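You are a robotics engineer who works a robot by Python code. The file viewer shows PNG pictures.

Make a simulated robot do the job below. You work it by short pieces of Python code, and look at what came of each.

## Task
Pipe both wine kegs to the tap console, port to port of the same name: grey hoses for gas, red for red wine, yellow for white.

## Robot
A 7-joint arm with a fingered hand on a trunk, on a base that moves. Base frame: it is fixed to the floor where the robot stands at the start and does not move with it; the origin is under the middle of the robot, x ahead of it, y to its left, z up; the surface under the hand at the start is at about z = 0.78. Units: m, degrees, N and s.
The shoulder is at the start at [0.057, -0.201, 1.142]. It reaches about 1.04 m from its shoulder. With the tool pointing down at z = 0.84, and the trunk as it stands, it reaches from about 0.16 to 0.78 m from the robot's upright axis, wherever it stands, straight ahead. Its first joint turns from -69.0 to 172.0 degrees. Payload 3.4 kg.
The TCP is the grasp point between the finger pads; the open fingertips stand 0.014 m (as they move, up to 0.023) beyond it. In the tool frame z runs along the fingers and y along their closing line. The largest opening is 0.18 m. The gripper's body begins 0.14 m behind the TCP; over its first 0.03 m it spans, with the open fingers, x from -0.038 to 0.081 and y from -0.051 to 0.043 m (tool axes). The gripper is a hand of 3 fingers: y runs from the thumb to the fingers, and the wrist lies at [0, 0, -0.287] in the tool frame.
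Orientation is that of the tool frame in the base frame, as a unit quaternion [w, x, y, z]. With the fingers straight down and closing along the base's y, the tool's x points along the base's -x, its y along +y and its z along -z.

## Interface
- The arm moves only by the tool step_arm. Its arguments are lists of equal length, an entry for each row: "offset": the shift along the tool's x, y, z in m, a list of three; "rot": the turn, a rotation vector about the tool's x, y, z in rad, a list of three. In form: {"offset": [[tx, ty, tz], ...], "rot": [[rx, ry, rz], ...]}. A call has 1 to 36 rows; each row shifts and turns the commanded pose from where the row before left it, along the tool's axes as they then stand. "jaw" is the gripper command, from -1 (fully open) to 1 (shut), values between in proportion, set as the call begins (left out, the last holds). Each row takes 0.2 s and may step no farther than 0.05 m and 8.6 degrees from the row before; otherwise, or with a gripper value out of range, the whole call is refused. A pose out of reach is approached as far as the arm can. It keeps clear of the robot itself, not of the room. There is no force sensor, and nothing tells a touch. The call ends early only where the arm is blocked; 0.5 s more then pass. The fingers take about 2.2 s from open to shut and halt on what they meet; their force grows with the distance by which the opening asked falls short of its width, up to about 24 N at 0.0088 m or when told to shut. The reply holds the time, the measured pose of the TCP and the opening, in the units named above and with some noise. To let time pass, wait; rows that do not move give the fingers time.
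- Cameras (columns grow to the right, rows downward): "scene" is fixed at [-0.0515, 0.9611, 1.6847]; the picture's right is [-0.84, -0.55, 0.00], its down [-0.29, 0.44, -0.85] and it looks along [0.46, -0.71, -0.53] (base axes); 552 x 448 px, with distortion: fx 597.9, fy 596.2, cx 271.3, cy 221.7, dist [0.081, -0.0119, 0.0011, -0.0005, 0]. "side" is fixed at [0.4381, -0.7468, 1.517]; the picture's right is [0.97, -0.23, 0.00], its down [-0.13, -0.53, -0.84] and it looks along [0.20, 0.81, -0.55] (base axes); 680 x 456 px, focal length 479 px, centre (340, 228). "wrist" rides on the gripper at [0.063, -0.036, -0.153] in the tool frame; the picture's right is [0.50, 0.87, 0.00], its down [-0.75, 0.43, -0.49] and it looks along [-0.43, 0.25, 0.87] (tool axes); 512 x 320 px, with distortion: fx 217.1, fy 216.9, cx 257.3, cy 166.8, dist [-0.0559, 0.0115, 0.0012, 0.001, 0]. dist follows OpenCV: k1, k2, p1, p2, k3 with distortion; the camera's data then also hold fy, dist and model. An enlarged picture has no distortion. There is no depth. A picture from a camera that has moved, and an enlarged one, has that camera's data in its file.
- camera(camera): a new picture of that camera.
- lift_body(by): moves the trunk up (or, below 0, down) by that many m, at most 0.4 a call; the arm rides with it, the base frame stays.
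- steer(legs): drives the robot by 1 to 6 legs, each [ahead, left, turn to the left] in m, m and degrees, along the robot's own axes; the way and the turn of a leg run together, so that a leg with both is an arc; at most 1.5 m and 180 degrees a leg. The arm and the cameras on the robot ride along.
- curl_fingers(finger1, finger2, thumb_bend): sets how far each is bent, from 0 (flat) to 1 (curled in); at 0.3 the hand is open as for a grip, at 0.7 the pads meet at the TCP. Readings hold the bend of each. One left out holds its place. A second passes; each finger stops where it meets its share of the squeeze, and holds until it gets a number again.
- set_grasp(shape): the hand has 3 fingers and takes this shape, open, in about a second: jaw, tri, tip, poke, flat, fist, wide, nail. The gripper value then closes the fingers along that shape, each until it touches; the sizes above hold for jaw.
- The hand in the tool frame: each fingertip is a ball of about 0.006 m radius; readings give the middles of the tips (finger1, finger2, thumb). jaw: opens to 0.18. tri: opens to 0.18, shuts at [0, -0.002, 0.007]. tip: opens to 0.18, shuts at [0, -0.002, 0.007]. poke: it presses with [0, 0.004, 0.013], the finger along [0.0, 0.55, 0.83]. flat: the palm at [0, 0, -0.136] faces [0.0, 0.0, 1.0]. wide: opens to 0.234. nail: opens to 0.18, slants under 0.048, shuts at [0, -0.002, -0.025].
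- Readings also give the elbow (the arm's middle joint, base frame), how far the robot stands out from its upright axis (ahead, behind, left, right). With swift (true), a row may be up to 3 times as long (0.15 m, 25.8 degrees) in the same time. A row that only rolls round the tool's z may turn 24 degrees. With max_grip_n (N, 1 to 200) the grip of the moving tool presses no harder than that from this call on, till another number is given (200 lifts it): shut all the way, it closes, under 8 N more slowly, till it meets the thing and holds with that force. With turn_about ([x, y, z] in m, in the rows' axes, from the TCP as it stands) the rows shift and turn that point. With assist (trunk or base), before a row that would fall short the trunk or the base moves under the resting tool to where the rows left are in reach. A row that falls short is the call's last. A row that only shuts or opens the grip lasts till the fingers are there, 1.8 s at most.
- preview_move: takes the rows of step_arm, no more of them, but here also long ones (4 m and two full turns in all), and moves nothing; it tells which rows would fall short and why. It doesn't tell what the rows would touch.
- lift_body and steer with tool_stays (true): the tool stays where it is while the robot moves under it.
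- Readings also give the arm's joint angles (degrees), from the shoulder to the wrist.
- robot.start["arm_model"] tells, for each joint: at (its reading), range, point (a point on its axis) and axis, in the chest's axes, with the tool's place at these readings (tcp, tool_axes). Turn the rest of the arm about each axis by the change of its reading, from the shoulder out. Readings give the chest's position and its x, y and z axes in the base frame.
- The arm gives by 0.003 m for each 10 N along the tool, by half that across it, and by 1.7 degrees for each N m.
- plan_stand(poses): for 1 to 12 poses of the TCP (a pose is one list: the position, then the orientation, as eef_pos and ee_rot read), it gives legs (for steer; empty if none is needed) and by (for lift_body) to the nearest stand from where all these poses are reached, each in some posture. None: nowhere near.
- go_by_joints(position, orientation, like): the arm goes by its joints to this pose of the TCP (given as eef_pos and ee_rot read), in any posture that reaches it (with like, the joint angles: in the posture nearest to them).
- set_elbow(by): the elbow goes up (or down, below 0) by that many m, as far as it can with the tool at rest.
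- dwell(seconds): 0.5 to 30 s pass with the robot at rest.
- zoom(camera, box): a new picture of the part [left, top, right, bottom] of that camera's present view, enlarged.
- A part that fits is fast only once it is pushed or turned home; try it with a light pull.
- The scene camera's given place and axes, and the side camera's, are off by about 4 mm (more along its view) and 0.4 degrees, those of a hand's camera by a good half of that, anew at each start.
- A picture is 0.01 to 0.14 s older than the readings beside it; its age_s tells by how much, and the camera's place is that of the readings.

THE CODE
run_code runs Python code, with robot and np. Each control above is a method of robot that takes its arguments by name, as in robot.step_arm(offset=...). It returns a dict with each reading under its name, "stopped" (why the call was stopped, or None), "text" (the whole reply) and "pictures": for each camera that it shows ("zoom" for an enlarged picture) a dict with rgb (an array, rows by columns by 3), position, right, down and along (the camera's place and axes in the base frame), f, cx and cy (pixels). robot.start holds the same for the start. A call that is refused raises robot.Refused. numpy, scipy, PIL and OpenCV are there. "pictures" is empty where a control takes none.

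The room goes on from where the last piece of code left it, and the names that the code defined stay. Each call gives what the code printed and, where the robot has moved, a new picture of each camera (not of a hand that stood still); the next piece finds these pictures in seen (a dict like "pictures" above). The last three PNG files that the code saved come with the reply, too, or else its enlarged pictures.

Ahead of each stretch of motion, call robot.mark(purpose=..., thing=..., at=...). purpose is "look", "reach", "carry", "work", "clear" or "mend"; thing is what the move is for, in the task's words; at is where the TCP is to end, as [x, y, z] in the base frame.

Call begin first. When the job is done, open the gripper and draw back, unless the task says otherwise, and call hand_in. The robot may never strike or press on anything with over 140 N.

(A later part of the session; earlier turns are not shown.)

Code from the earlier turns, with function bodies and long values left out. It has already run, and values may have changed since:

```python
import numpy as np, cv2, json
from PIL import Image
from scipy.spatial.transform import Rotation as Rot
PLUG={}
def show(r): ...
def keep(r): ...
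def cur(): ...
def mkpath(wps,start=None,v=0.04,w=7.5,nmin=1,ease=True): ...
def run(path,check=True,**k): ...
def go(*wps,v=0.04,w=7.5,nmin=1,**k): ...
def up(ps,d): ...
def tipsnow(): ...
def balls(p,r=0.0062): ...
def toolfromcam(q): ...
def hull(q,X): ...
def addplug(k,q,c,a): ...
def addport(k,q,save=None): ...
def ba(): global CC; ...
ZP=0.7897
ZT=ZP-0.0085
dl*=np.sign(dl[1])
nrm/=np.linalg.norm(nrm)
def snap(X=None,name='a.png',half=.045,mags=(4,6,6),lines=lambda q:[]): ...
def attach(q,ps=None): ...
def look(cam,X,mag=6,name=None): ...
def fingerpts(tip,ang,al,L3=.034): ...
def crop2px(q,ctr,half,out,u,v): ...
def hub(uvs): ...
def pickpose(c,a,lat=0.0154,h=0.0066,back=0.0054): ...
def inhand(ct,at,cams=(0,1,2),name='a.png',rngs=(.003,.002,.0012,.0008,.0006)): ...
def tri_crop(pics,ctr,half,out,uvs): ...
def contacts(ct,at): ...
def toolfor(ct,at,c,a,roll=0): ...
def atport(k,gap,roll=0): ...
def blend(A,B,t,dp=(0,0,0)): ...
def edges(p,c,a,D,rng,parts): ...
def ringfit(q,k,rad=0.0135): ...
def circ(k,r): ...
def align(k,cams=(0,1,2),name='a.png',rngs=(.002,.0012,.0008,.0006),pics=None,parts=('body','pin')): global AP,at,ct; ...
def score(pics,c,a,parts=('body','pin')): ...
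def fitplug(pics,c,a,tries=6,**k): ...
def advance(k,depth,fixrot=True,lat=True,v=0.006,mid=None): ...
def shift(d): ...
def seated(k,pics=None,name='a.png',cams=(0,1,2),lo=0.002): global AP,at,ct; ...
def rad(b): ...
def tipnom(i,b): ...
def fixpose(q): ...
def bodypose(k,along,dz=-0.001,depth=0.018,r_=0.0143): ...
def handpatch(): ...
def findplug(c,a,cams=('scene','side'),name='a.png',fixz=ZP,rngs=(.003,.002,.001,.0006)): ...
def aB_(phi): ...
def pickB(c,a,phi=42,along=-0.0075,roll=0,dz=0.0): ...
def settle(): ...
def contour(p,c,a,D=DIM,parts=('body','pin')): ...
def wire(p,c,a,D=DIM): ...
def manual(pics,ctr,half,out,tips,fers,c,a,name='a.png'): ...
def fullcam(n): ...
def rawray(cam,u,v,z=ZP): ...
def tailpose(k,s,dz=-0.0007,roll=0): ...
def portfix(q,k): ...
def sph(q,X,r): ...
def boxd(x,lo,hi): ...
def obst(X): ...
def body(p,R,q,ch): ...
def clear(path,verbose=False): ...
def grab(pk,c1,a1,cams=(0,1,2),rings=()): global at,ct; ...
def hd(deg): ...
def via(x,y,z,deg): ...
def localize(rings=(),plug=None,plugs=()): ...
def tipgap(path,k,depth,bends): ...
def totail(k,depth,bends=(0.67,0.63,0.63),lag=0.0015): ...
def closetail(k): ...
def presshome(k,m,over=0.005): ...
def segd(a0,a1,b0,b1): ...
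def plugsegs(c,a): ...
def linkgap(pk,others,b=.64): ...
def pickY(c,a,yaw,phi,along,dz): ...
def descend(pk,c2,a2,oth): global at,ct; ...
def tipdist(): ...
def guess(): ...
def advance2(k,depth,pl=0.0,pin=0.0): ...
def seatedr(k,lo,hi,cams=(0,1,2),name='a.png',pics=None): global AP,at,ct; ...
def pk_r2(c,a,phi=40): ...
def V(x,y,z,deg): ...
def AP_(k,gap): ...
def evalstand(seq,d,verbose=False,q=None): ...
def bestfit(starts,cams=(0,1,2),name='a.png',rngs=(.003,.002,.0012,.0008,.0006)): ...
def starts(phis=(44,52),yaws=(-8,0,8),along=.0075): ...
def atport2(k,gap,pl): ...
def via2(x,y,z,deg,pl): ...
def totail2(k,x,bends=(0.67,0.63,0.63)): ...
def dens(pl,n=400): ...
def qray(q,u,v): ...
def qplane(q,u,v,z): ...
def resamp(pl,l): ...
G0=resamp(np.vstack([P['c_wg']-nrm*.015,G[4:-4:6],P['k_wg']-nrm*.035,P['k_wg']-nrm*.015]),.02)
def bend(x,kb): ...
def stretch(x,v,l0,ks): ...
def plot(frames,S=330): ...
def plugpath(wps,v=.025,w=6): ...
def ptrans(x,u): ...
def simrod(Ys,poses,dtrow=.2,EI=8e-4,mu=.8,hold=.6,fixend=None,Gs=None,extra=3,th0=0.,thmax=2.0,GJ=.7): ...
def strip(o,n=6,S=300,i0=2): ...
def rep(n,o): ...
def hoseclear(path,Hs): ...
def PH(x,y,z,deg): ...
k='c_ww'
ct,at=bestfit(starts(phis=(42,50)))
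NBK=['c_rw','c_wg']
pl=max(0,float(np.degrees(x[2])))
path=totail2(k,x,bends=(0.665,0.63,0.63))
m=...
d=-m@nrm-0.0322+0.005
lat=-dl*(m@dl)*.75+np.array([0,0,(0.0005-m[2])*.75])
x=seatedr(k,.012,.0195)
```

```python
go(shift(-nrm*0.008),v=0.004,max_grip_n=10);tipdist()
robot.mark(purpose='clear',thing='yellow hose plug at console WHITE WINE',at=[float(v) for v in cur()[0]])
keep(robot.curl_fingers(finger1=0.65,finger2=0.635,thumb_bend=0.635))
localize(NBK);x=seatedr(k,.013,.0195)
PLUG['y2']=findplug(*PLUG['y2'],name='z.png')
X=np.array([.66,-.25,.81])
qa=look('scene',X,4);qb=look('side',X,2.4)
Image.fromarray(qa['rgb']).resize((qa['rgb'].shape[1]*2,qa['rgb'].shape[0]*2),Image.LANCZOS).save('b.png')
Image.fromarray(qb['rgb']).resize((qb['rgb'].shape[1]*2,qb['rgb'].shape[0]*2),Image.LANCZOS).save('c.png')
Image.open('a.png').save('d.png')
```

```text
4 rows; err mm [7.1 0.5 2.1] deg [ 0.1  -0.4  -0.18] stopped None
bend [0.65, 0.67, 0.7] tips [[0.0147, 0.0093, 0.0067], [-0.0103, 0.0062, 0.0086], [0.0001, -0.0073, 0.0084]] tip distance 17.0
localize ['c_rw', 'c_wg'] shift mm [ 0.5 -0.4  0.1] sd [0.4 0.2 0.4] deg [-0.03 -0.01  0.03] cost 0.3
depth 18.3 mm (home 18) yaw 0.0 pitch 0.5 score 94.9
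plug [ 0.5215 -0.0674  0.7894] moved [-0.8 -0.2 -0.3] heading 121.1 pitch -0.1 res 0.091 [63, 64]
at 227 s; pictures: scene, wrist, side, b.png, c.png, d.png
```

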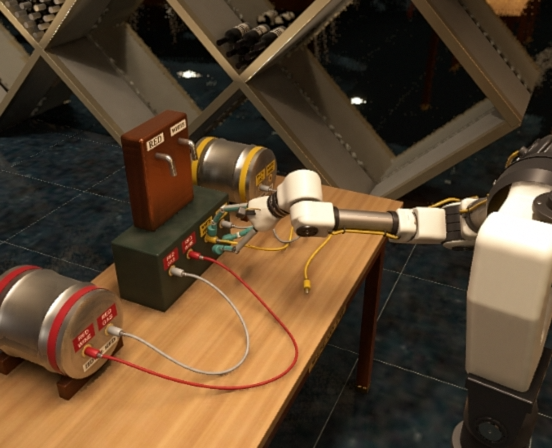

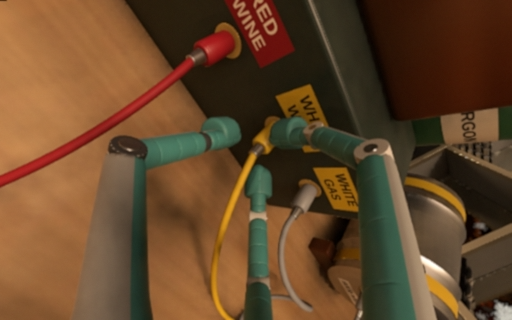

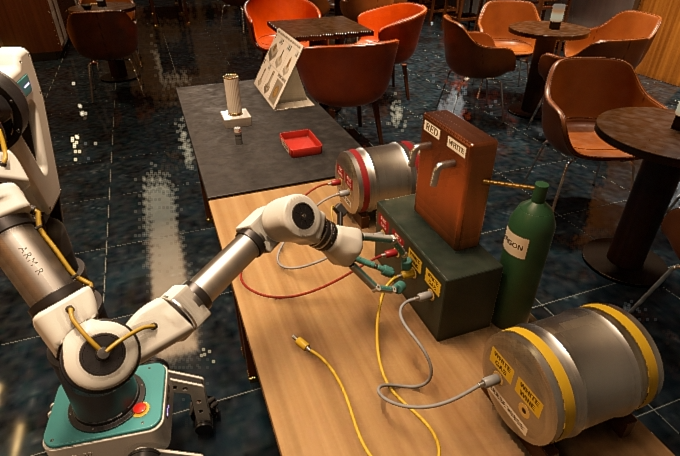

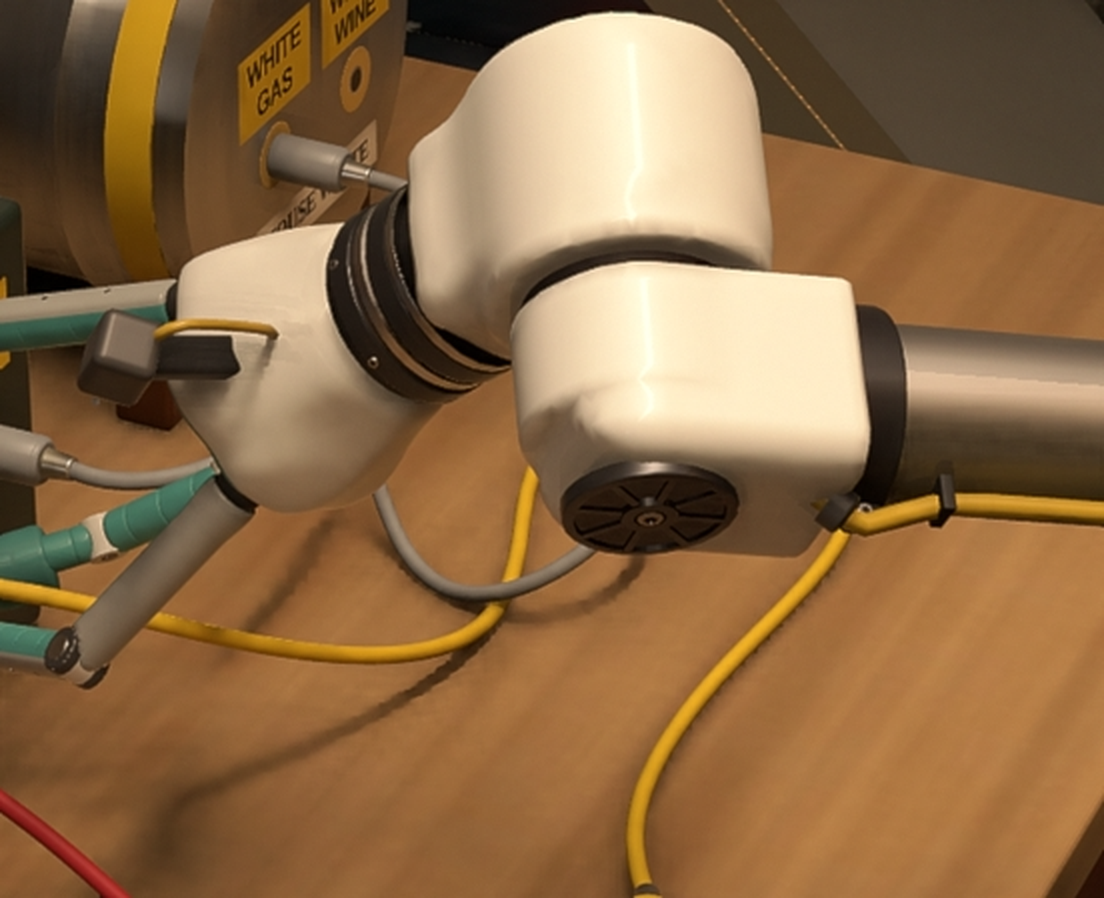

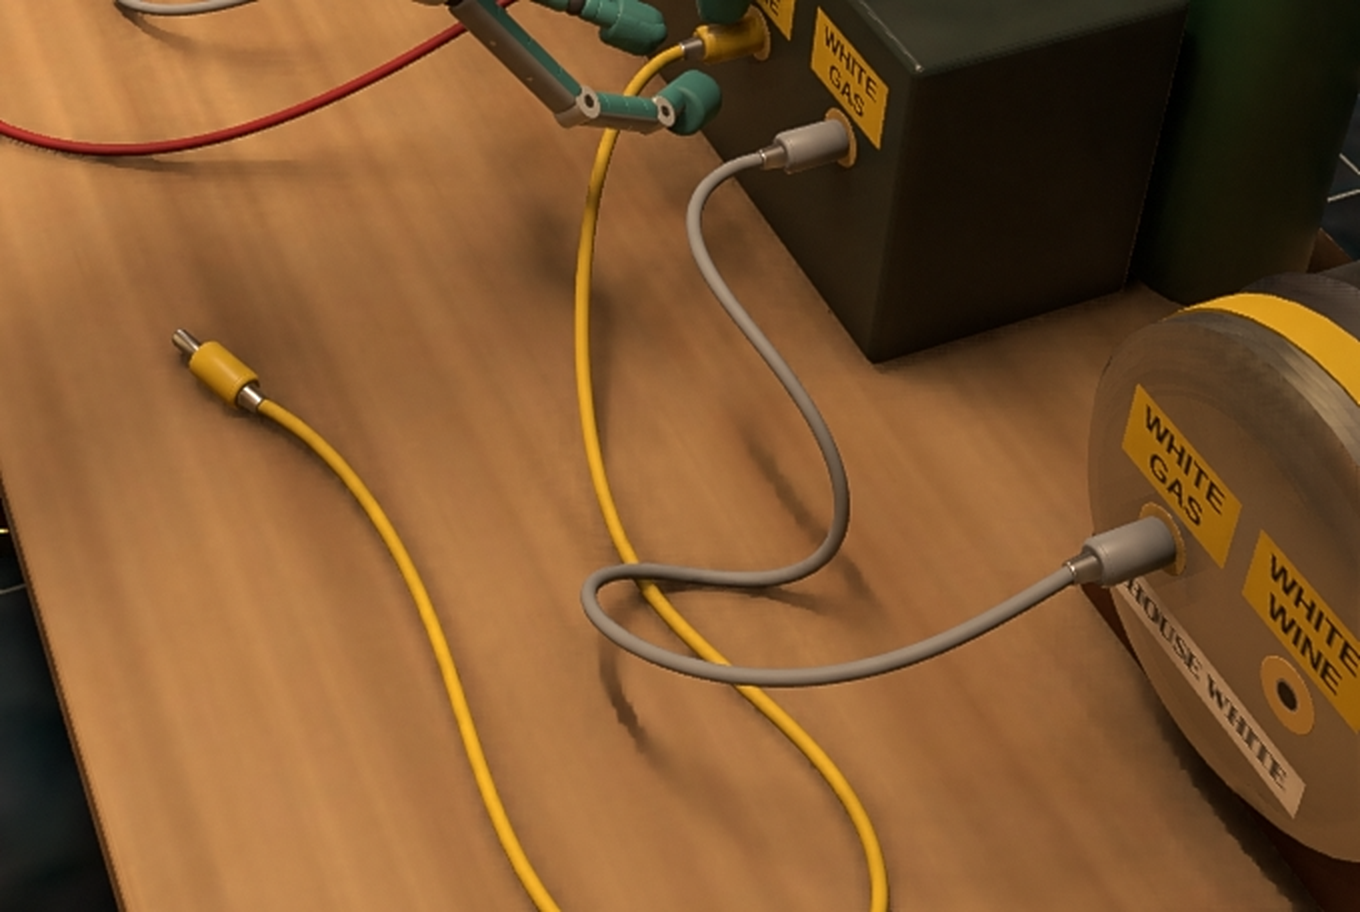

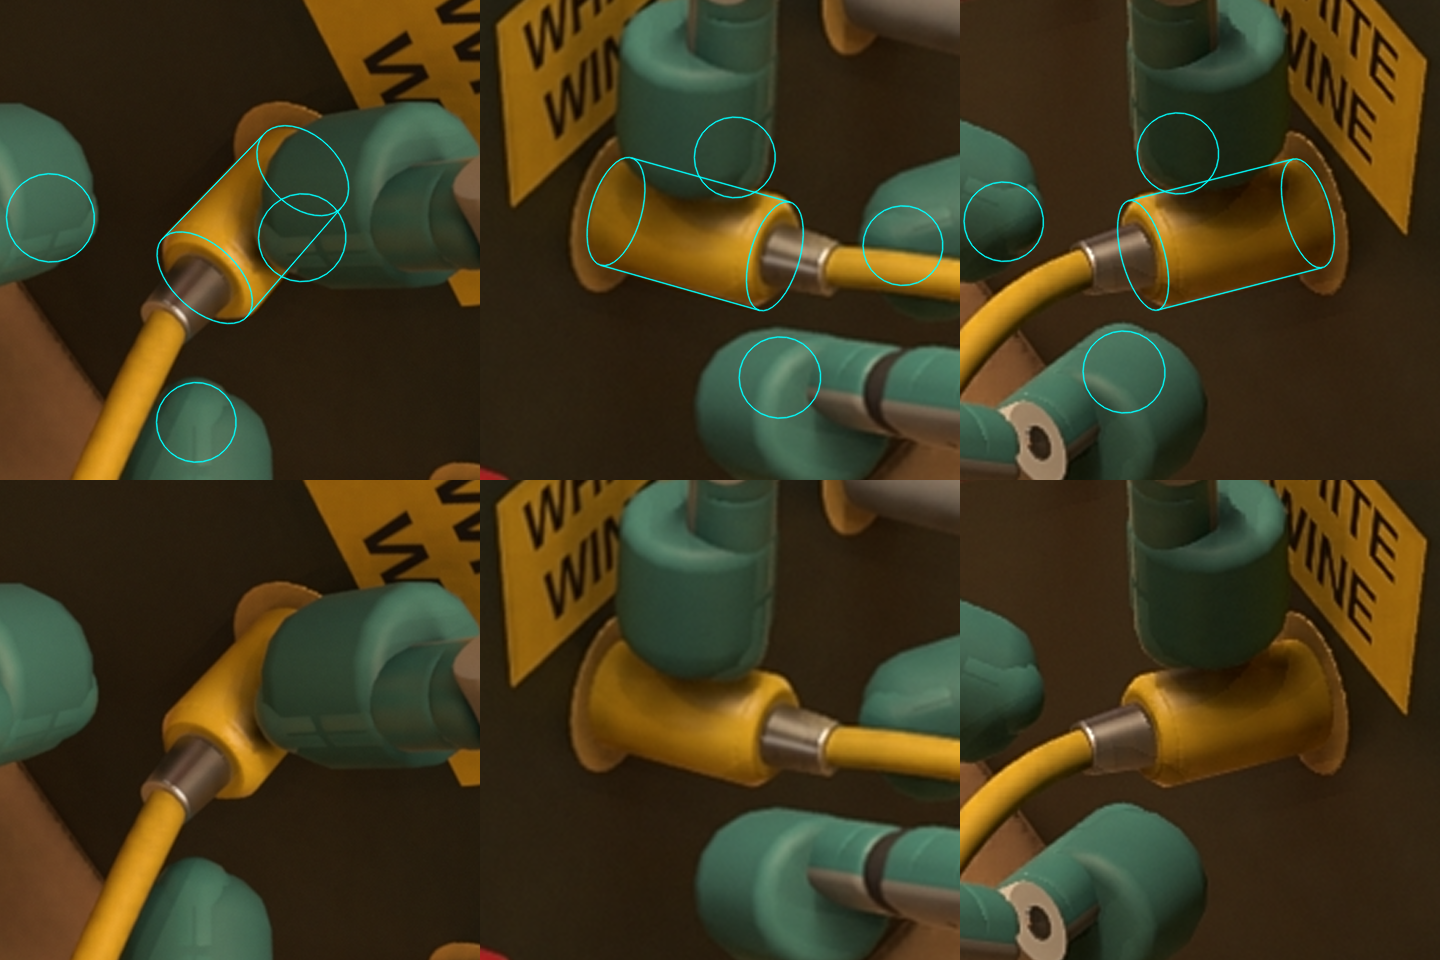

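```python
c,a=PLUG['y2'];c=np.r_[c[:2],ZP]
pk=pickB(c,a,phi=42,dz=-0.0008)
robot.mark(purpose='reach',thing='yellow white-wine hose, second plug',at=[float(v) for v in pk[0]])
p,R=cur();w1=(p-nrm*0.025+[0,0,.03],R)
path=mkpath([w1,blend(w1,up(pk,.05),.55,[-.01,0,.035]),up(pk,.05),up(pk,.02)],v=.04,w=7.5);clear(path);hoseclear(path+[pk],dens(G0+np.sin(np.linspace(0,np.pi,len(G0)))[:,None]**2*[-.035,.04,.005],200))
r=run(path,jaw=0.68,max_grip_n=10);show(r)
localize(plugs=[(c,a)],rings=['c_ww','c_rw'])
c2,a2=findplug(c,a,cams=('wrist',))
pk=pickB(c2,a2,phi=42,dz=-0.0008);print((cur()[0]-pk[0])*1000)
```

```text
min clearance (0.032, 'J2_0', 'console') at row 0 of 19 last (0.116, 'W', 'keg-1') lowest arm part 0.101 q end [  56.   47.  -57.   64.  112. -101.  -47.]
hose clearance (0.039, 'J2_1', 0) last (0.054, 'palm', 19)
19 rows; err mm [ 1.2 -1.7 -1.3] deg [-0.07 -0.06  0.14] stopped None
{'stopped': None, 'time_s': 231.7, 'eef_pos': [0.5263, -0.0752, 0.8185], 'grip_width': 0.0295, 'bend': [0.64, 0.64, 0.63], 'fingertips': [[0.0181, 0.011, 0.0072], [-0.0186, 0.0095, 0.0072], [0.0, -0.021, 0.0068]], 'joint angles': [51.2, 45.3, -46.2, 66.5, 105.9, -104.9, -44.7], 'elbow': [0.2706, -0.2423, 1.0807], 'robot x, y, heading': [0.0076, 0.2167, -0.2]}
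localize ['plug'] shift mm [0.2 1.  0.7] sd [0.3 0.6 0.7] deg [ 0.02 -0.   -0.  ] cost 1.1
plug [ 0.5214 -0.0675  0.7897] moved [-0.  -0.1  0. ] heading 121.1 pitch 0.0 res 0.043 [54]
[ 1.5206 -0.4709 19.8206]
at 232 s; pictures: scene, wrist, side, a.png
```

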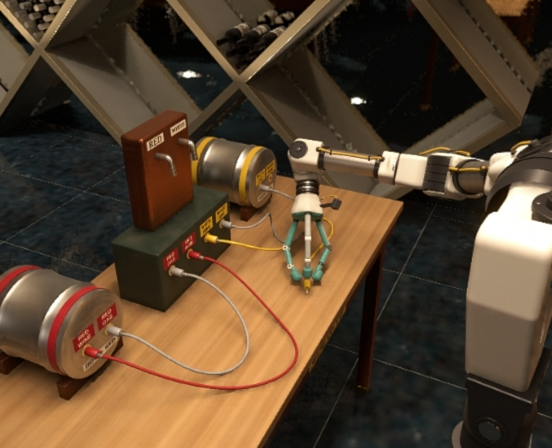

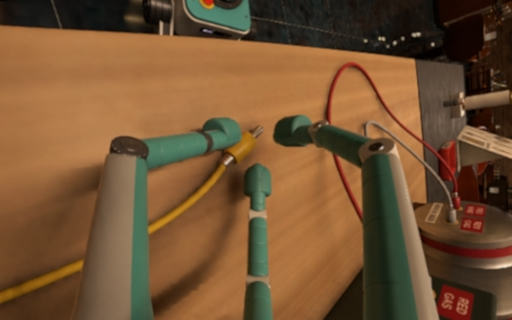

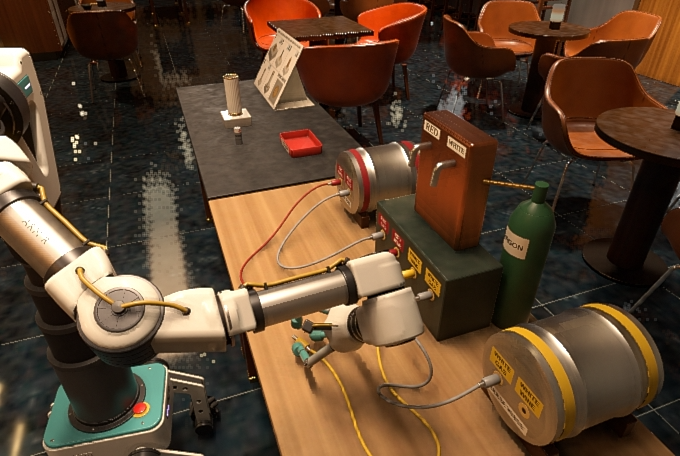

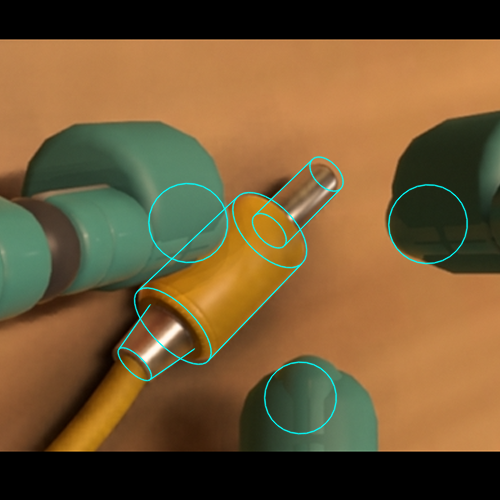

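```python
r=go(pk,v=0.012);localize(plugs=[(c2,a2)]);p,R=cur()
print('off target',((p-pk[0])*1000).round(1),'tip heights over axis',[round(1000*float(t[2]-ZP),1) for t in tipsnow()])
ct,at=R.T@(c2-p),R.T@a2;contacts(ct,at);snap(c2,lines=lambda q:wire(q,c2,a2));
```

```text
3 rows; err mm [-0.2  0.2  1.7] deg [-0.01 -0.05 -0.04] stopped None
localize ['plug'] shift mm [0.4 0.3 0.2] sd [0.3 0.6 0.7] deg [ 0. -0. -0.] cost 0.2
off target [-0.2  0.5  1.4] tip heights over axis [22.4, -1.8, -0.9]
  along 12.9 radial 22.3;  along -8.9 radial 17.7;  along -8.6 radial 18.1; angles [94, 171, 94]
at 233 s; pictures: scene, wrist, side, a.png
```

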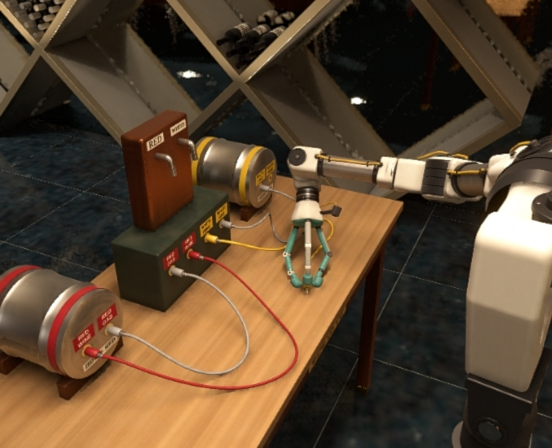

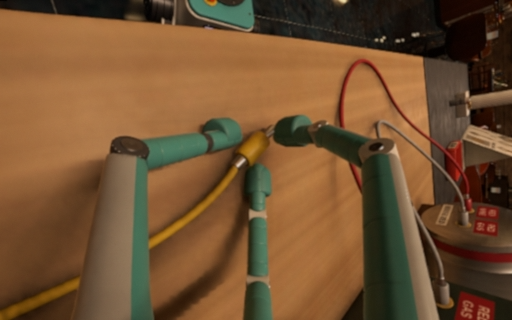

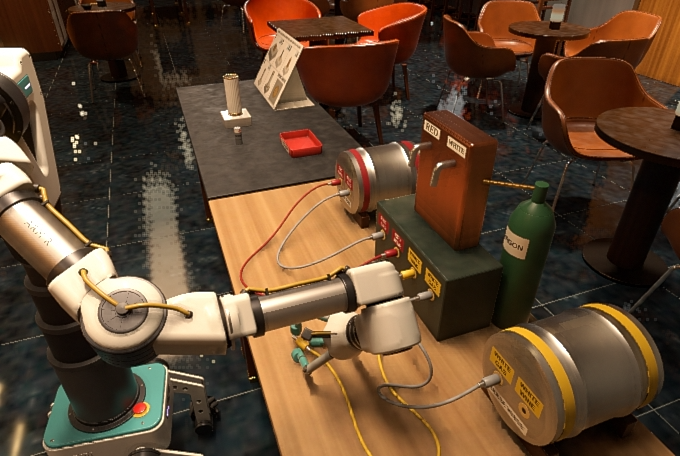

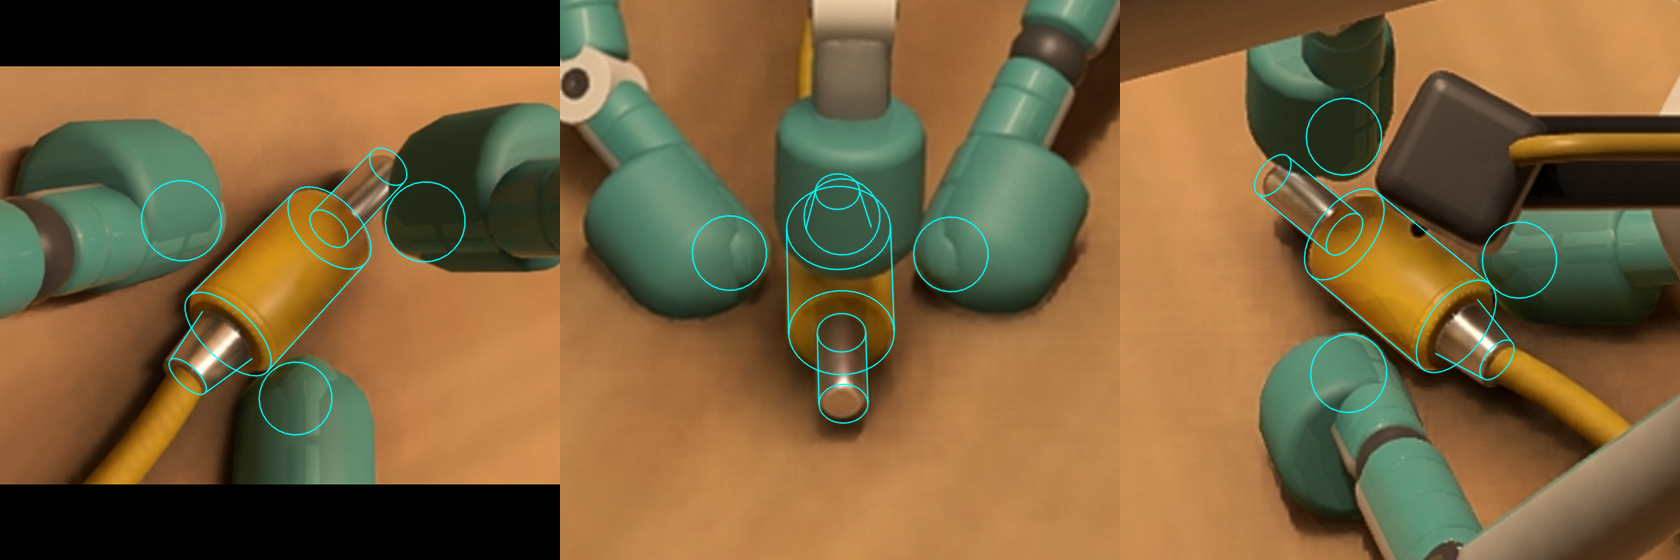

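```python
keep(robot.curl_fingers(finger1=0.675,finger2=0.71,thumb_bend=0.71));tipdist()
k='k_ww'
robot.mark(purpose='carry',thing='yellow hose plug to white keg WHITE WINE port',at=[float(v) for v in atport(k,0.012)[0]])
c0=cur();run([up(c0,z) for z in(.001,.0017,.0025,.004,.008,.014,.019,.022)]);tipdist()
localize(rings=['c_ww','c_rw'])
ct,at=bestfit(starts(phis=(42,50)));contacts(ct,at)
```

```text
bend [0.67, 0.69, 0.66] tips [[0.0104, 0.0067, 0.0068], [-0.0058, 0.0043, 0.0062], [0.0, -0.0186, 0.009]] tip distance 23.8
8 rows; err mm [ 0.4  0.1 -1.5] deg [0. 0. 0.] stopped None
bend [0.67, 0.71, 0.65] tips [[0.0123, 0.0073, 0.0076], [-0.0006, 0.0027, 0.0049], [0.0003, -0.0219, 0.0082]] tip distance 24.8
localize [] shift mm [0. 0. 0.] sd [0.9 0.9 0.9] deg [0. 0. 0.] cost 0.0
plug [ 0.5113 -0.0704  0.8123] heading 133.8 pitch -5.7 in tool [ 0.0043 -0.0085  0.0132] [0.6092 0.1002 0.7866] score 125.0 res 0.175 [54, 31, 58]
  along 2.1 radial 18.4;  along -8.4 radial 12.2;  along -7.7 radial 12.7; angles [26, 175, 149]
at 236 s; pictures: scene, wrist, side, a.png
```

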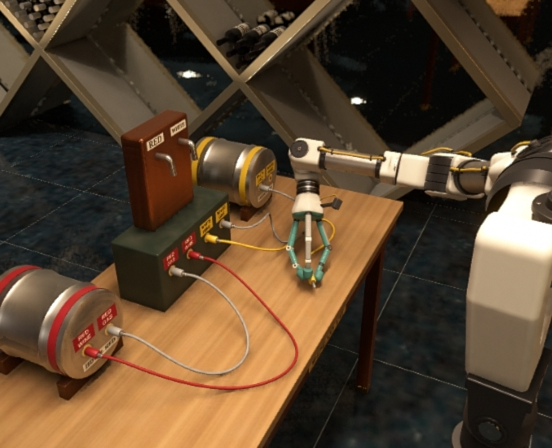

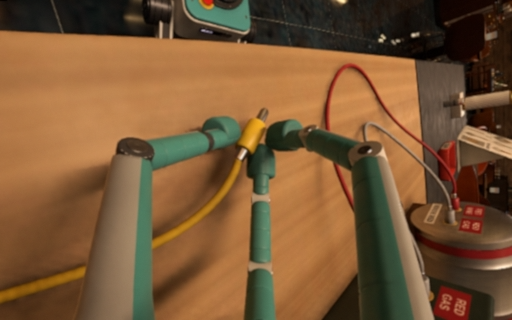

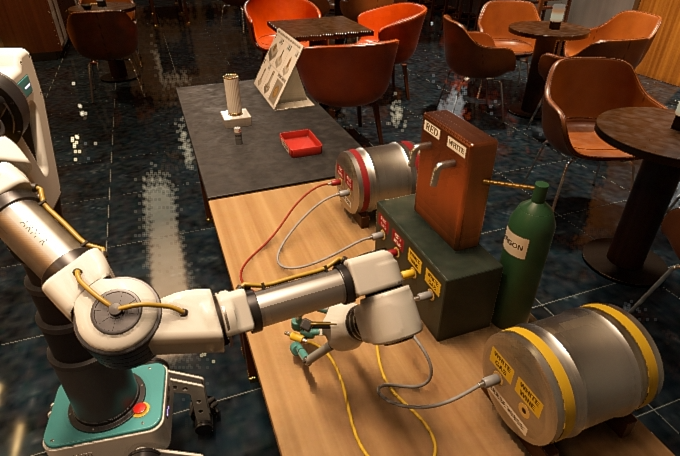

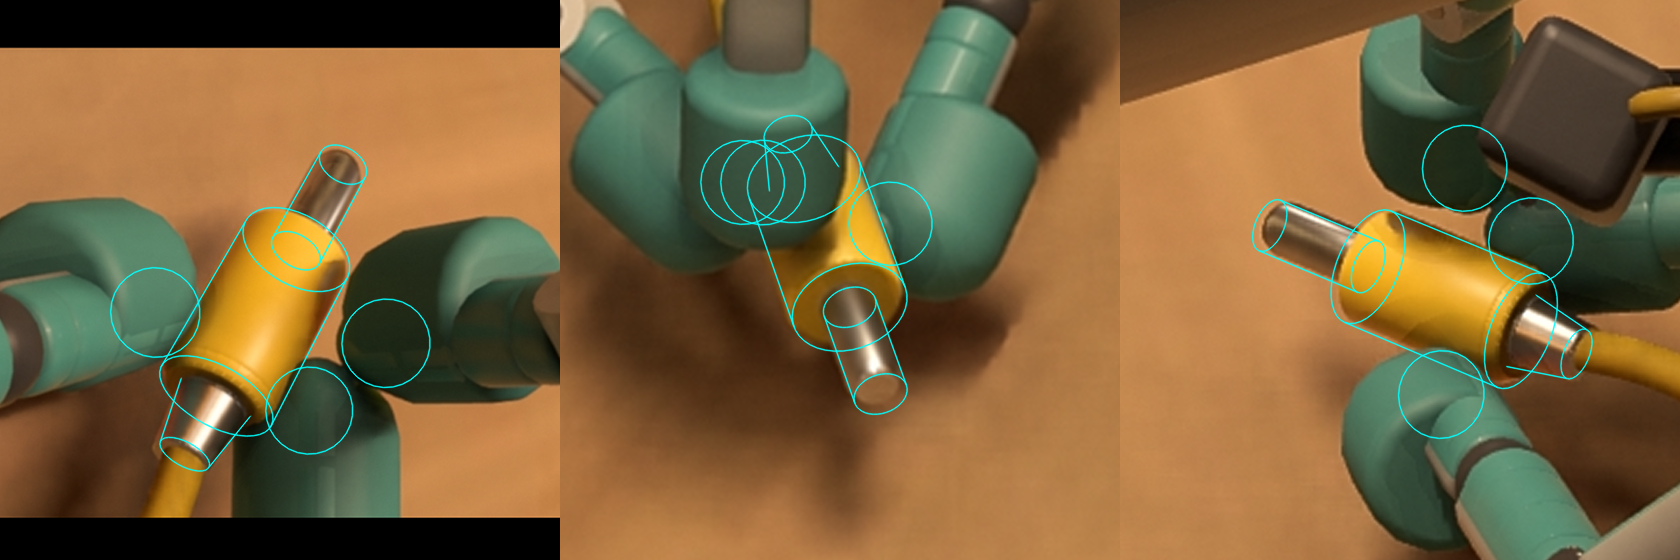

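```python
p,R=cur();cN=p+R@ct;aN=R@at
dz=min(cN[2]+aN[2]*.0138-.0084-ZT,min(t[2] for t in tipsnow())-.006-ZT);print(dz)
robot.mark(purpose='mend',thing='yellow hose plug skewed in the pinch: set down and grip anew',at=[float(v) for v in p-[0,0,dz]])
go(shift([0,0,-dz+.0003]),v=.008)
keep(robot.curl_fingers(finger1=0.64,finger2=0.635,thumb_bend=0.62));tipdist()
settle();p,R=cur()
h=np.array([aN[0],aN[1],0]);h/=np.linalg.norm(h)
ct,at=bestfit([(R.T@(np.r_[cN[:2],ZP]+s_*np.array([.86,.51,0])-p),R.T@hd(y_)) for s_ in(0,.004) for y_ in(122,128,134)]);contacts(ct,at)
print([round(1000*float(t[2]-ZP),1) for t in tipsnow()])
```

```text
0.02085014621608272
4 rows; err mm [-0.1  1.2  0.4] deg [ 0.1   0.04 -0.16] stopped None
bend [0.64, 0.64, 0.62] tips [[0.0168, 0.0103, 0.0073], [-0.0178, 0.0092, 0.0057], [0.0008, -0.0249, 0.0075]] tip distance 38.9
plug [ 0.5186 -0.0759  0.7963] heading 116.3 pitch -5.2 in tool [-0.0003 -0.0079  0.0052] [0.4785 0.3693 0.7966] score 117.4 res 0.215 [55, 30, 60]
  along 16.6 radial 18.7;  along -1.6 radial 24.4;  along -3.9 radial 16.8; angles [85, 140, 135]
[22.9, 1.3, -0.6]
at 239 s; pictures: scene, wrist, side, a.png
```

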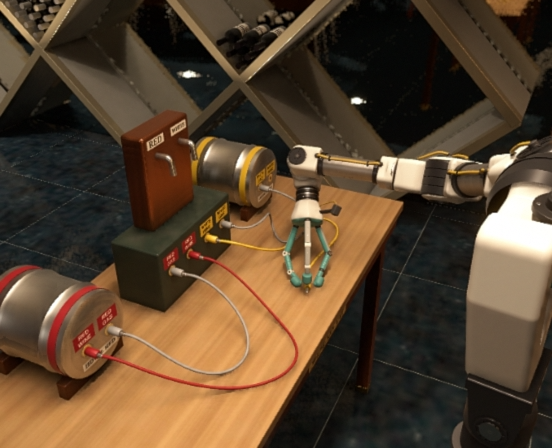

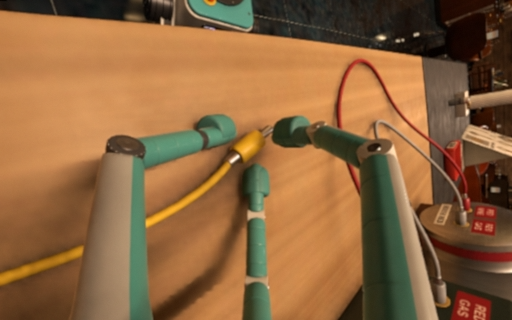

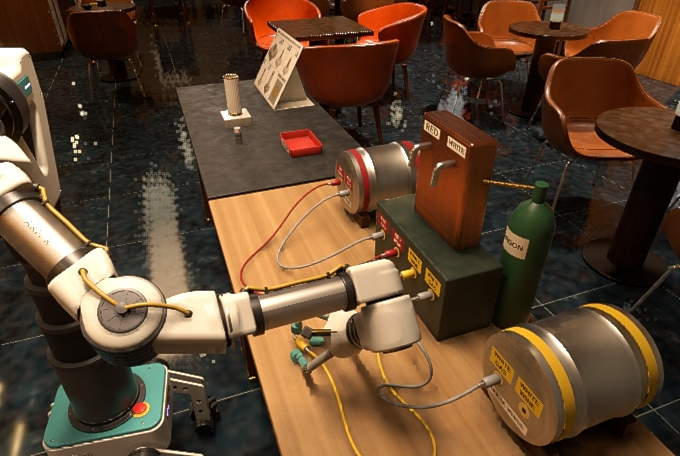

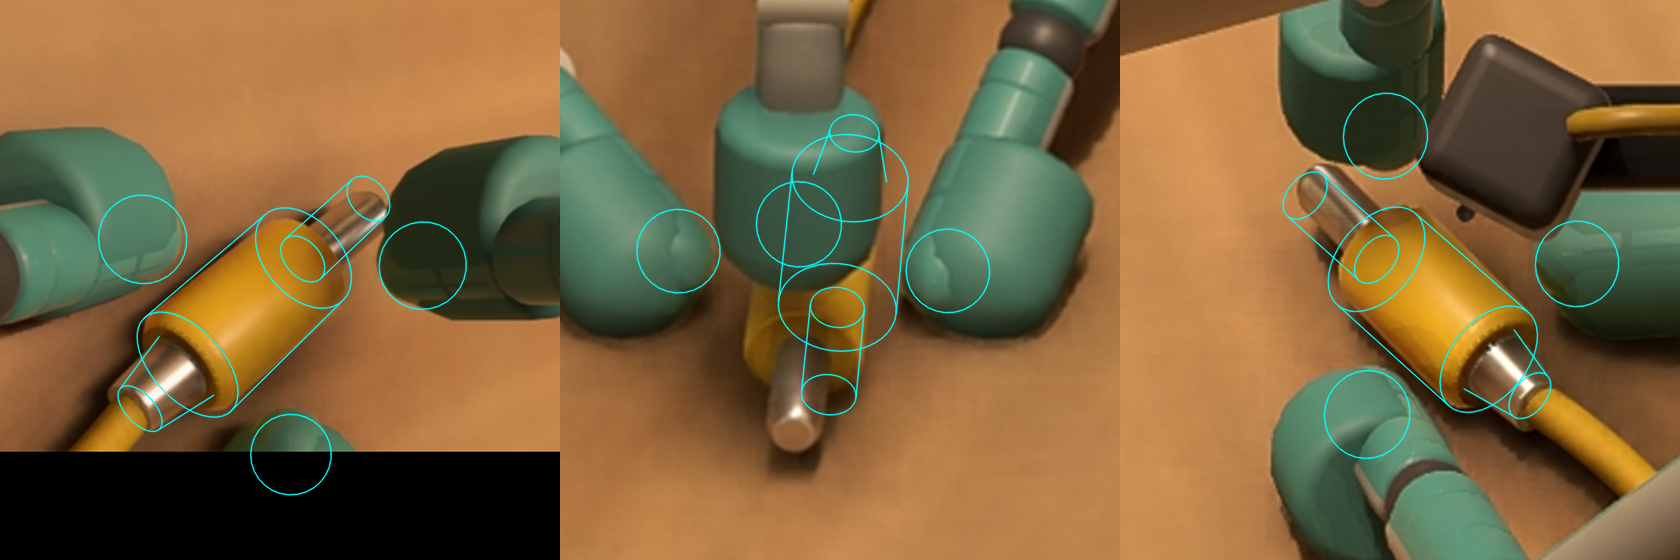

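```python
c3,a3=findplug(np.array([.5212,-.0705,ZP]),hd(112),cams=('wrist','scene','side'),rngs=(.004,.003,.002,.001,.0006))
localize(plugs=[(c3,a3)]);p,R=cur();ct,at=R.T@(c3-p),R.T@a3;contacts(ct,at)
pk=pickB(c3,a3,phi=42,dz=-0.0010);print((pk[0]-p)*1000,np.degrees(Rot.from_matrix(pk[1]@R.T).as_rotvec()),[round(1000*float(t[2]-ZP),1) for t in tipsnow()])
```

```text
plug [ 0.5194 -0.07    0.7893] moved [-1.8  0.5 -0.4] heading 113.0 pitch -0.0 res 0.222 [60, 43, 62]
localize ['plug'] shift mm [0.2 0.5 0.4] sd [0.3 0.6 0.7] deg [ 0.01 -0.   -0.  ] cost 0.3
  along 13.6 radial 23.8;  along -5.6 radial 21.4;  along -10.3 radial 17.3; angles [79, 173, 94]
[-2.9632 -3.6578 -4.1631] [ 0.0673  0.1156 -7.962 ] [23.3, 1.8, -0.2]
at 239 s; pictures: a.png
```

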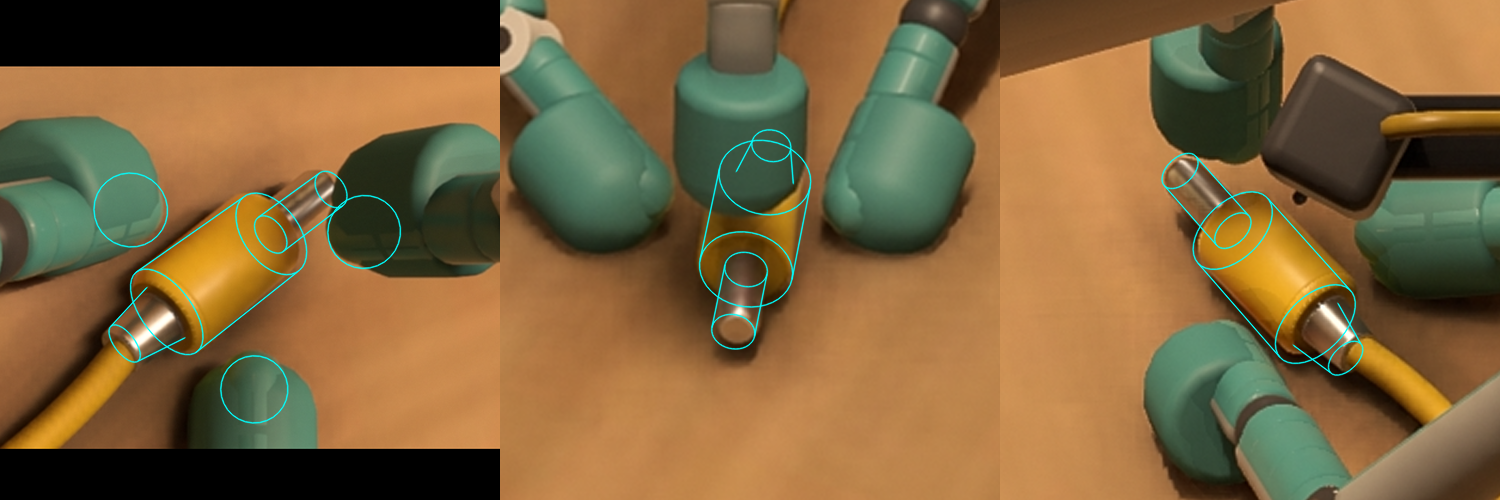

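```python
c3,a3=findplug(np.array([.5196,-.0698,ZP]),hd(115),cams=('scene','side'),name='b.png')
c4,a4=findplug(c3,a3,cams=('wrist',),name='c.png')
c2=np.r_[(c3+c4)[:2]/2,ZP];a2=a3+a4;a2/=np.linalg.norm(a2)
pk=pickB(c2,a2,phi=42,dz=-0.0008)
r=go(pk,v=0.004,w=4);localize(plugs=[(c2,a2)]);p,R=cur()
print('off target',((p-pk[0])*1000).round(1),'tip heights over axis',[round(1000*float(t[2]-ZP),1) for t in tipsnow()])
ct,at=R.T@(c2-p),R.T@a2;contacts(ct,at);snap(c2,lines=lambda q:wire(q,c2,a2));
```

```text
plug [ 0.5202 -0.0691  0.7896] moved [ 0.6  0.7 -0.1] heading 116.1 pitch -0.0 res 0.099 [44, 63]
plug [ 0.5193 -0.0704  0.7897] moved [-0.9 -1.3  0.1] heading 115.4 pitch 0.0 res 0.039 [63]
2 rows; err mm [-0.9  0.2  2.4] deg [ 0.13 -0.04  0.08] stopped None
localize ['plug'] shift mm [0.9 0.5 0.5] sd [0.3 0.6 0.7] deg [ 0.01 -0.01 -0.  ] cost 0.9
off target [0.5 0.2 2.1] tip heights over axis [22.0, -0.6, -2.0]
  along 11.4 radial 22.0;  along -9.8 radial 17.8;  along -9.0 radial 19.5; angles [89, 172, 98]
at 240 s; pictures: scene, wrist, side, b.png, c.png, a.png
```

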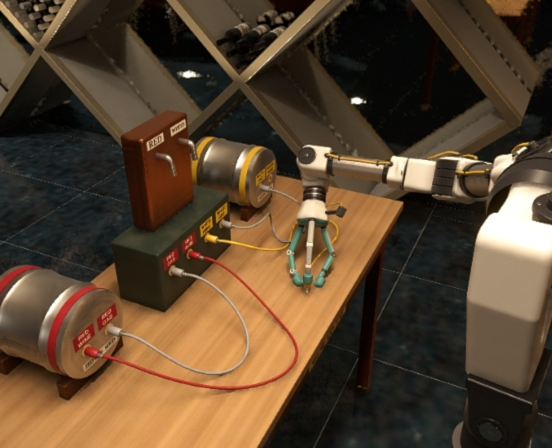

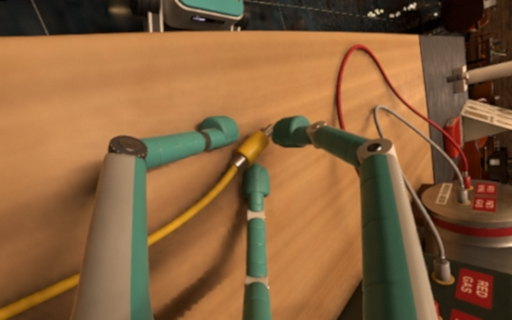

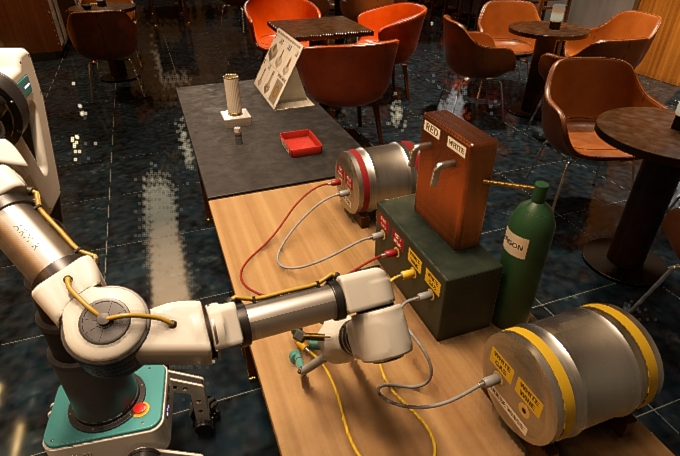

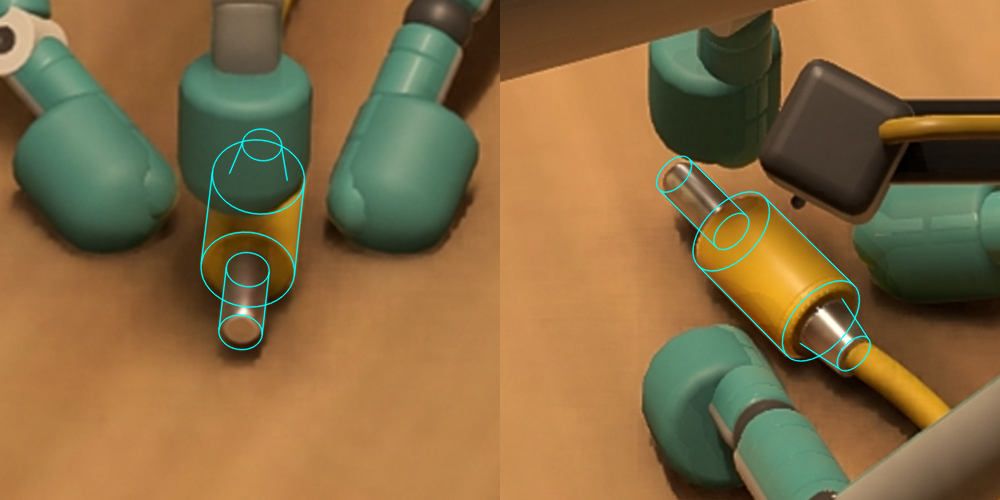

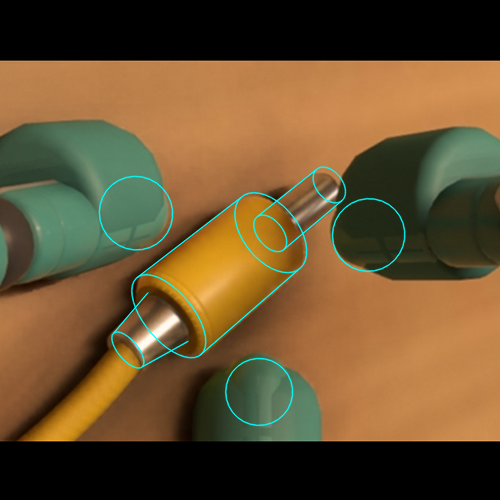

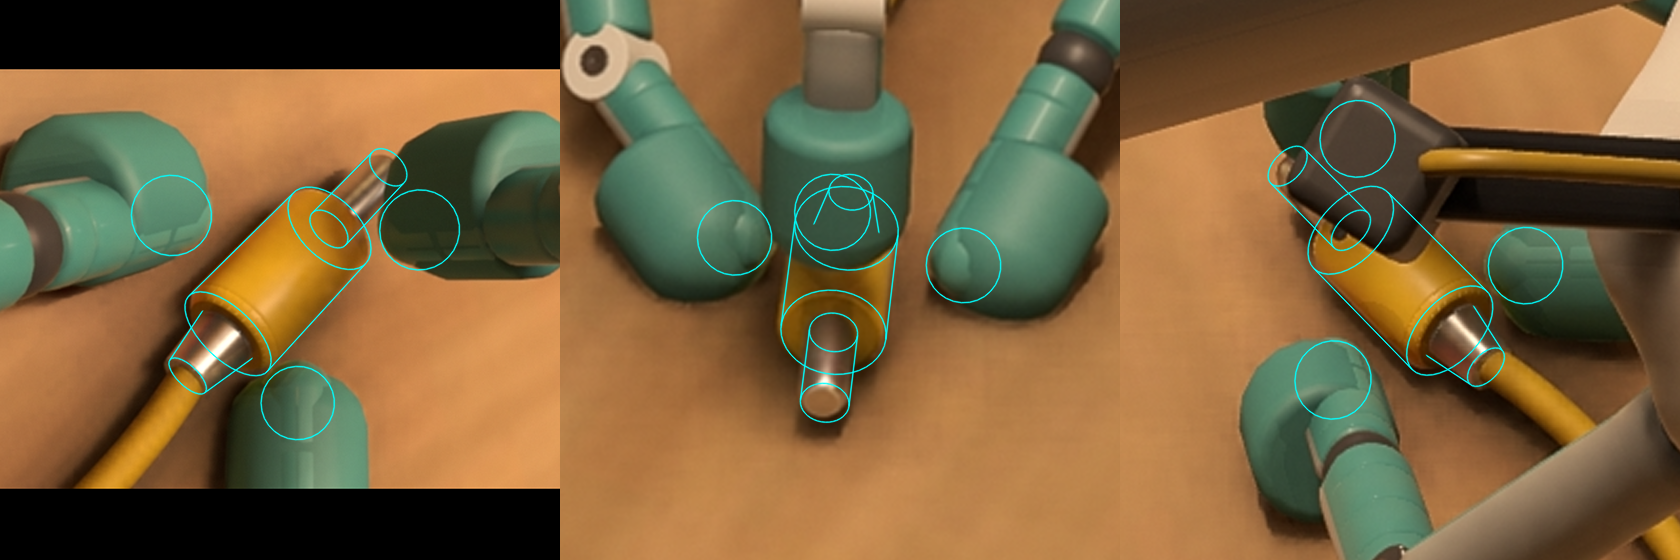

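```python
keep(robot.curl_fingers(finger1=0.673,finger2=0.68,thumb_bend=0.71));tipdist()
settle();ct,at=bestfit(starts(phis=(42,48),yaws=(-6,0,6)),cams=(0,1));contacts(ct,at)
```

```text
bend [0.67, 0.68, 0.67] tips [[0.0115, 0.0068, 0.0071], [-0.0088, 0.006, 0.007], [-0.0002, -0.0181, 0.0106]] tip distance 25.8
plug [ 0.5144 -0.0686  0.7889] heading 115.3 pitch 12.5 in tool [ 0.0007 -0.0014  0.0174] [0.7013 0.415  0.5795] score 75.6 res 0.114 [35, 45]
  along 5.0 radial 16.3;  along -9.6 radial 12.6;  along -11.5 radial 14.0; angles [57, 151, 95]
at 241 s; pictures: scene, wrist, side, a.png
```

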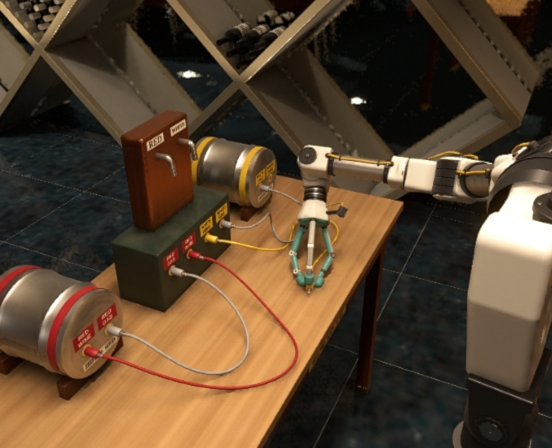

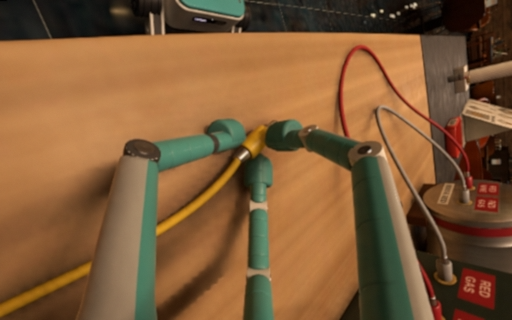

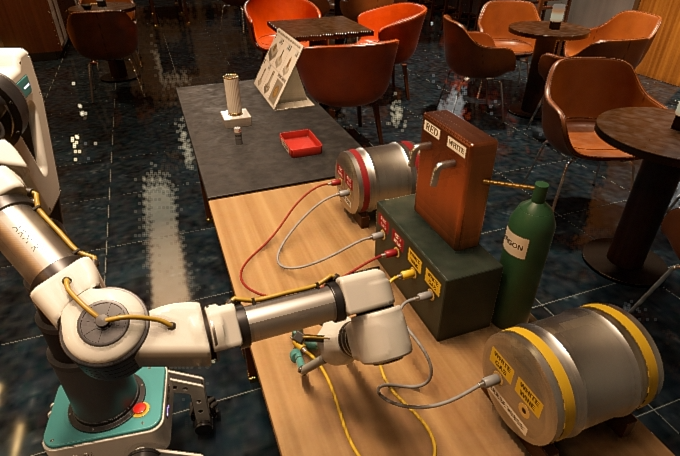

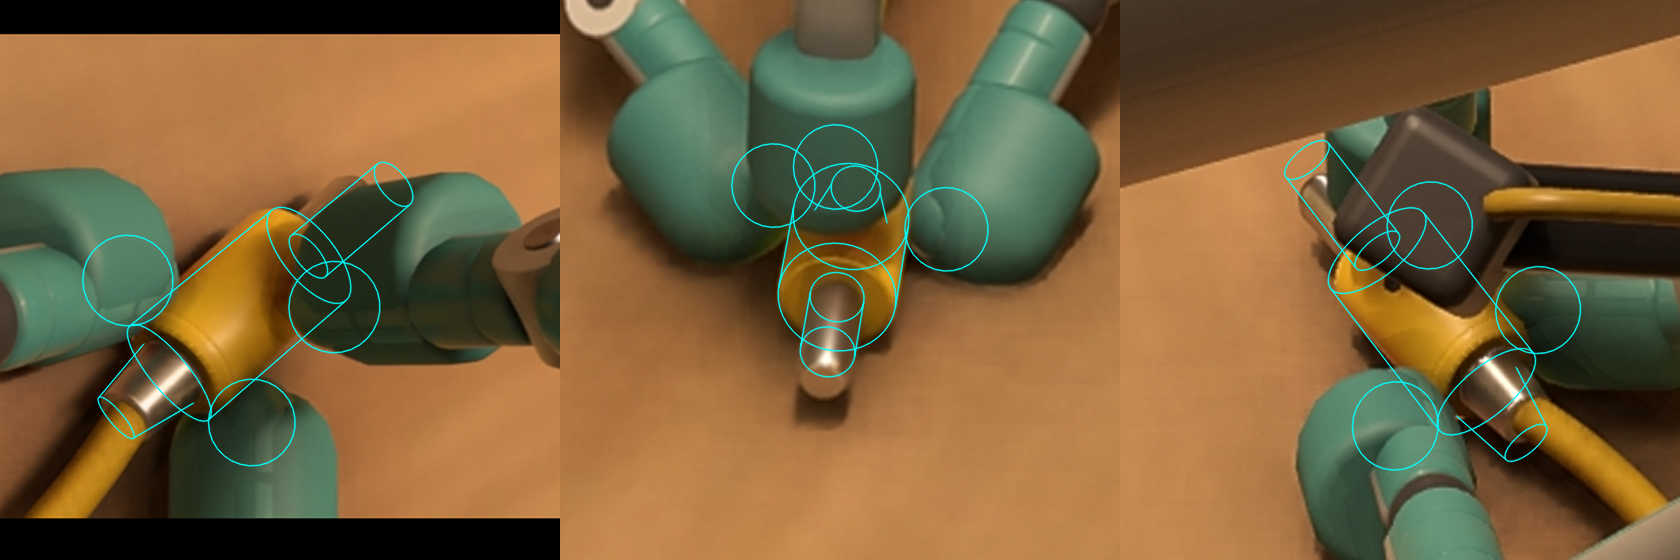

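```python
c3,a3=findplug(np.array([.5150,-.0695,ZP]),hd(118),cams=('wrist','scene'),name='a.png')
p,R=cur();ct,at=R.T@(c3-p),R.T@a3;contacts(ct,at);print([round(1000*float(t[2]-ZP),1) for t in tipsnow()],(p-pk[0])*1000)
```

```text
plug [ 0.5141 -0.0697  0.7897] moved [-0.9 -0.2 -0. ] heading 112.3 pitch 0.0 res 0.14 [39, 39]
  along 2.3 radial 16.3;  along -9.2 radial 12.7;  along -11.2 radial 13.0; angles [69, 180, 111]
[16.1, 2.8, -3.0] [-1.4746 -3.4049  0.8946]
at 241 s; pictures: a.png
```

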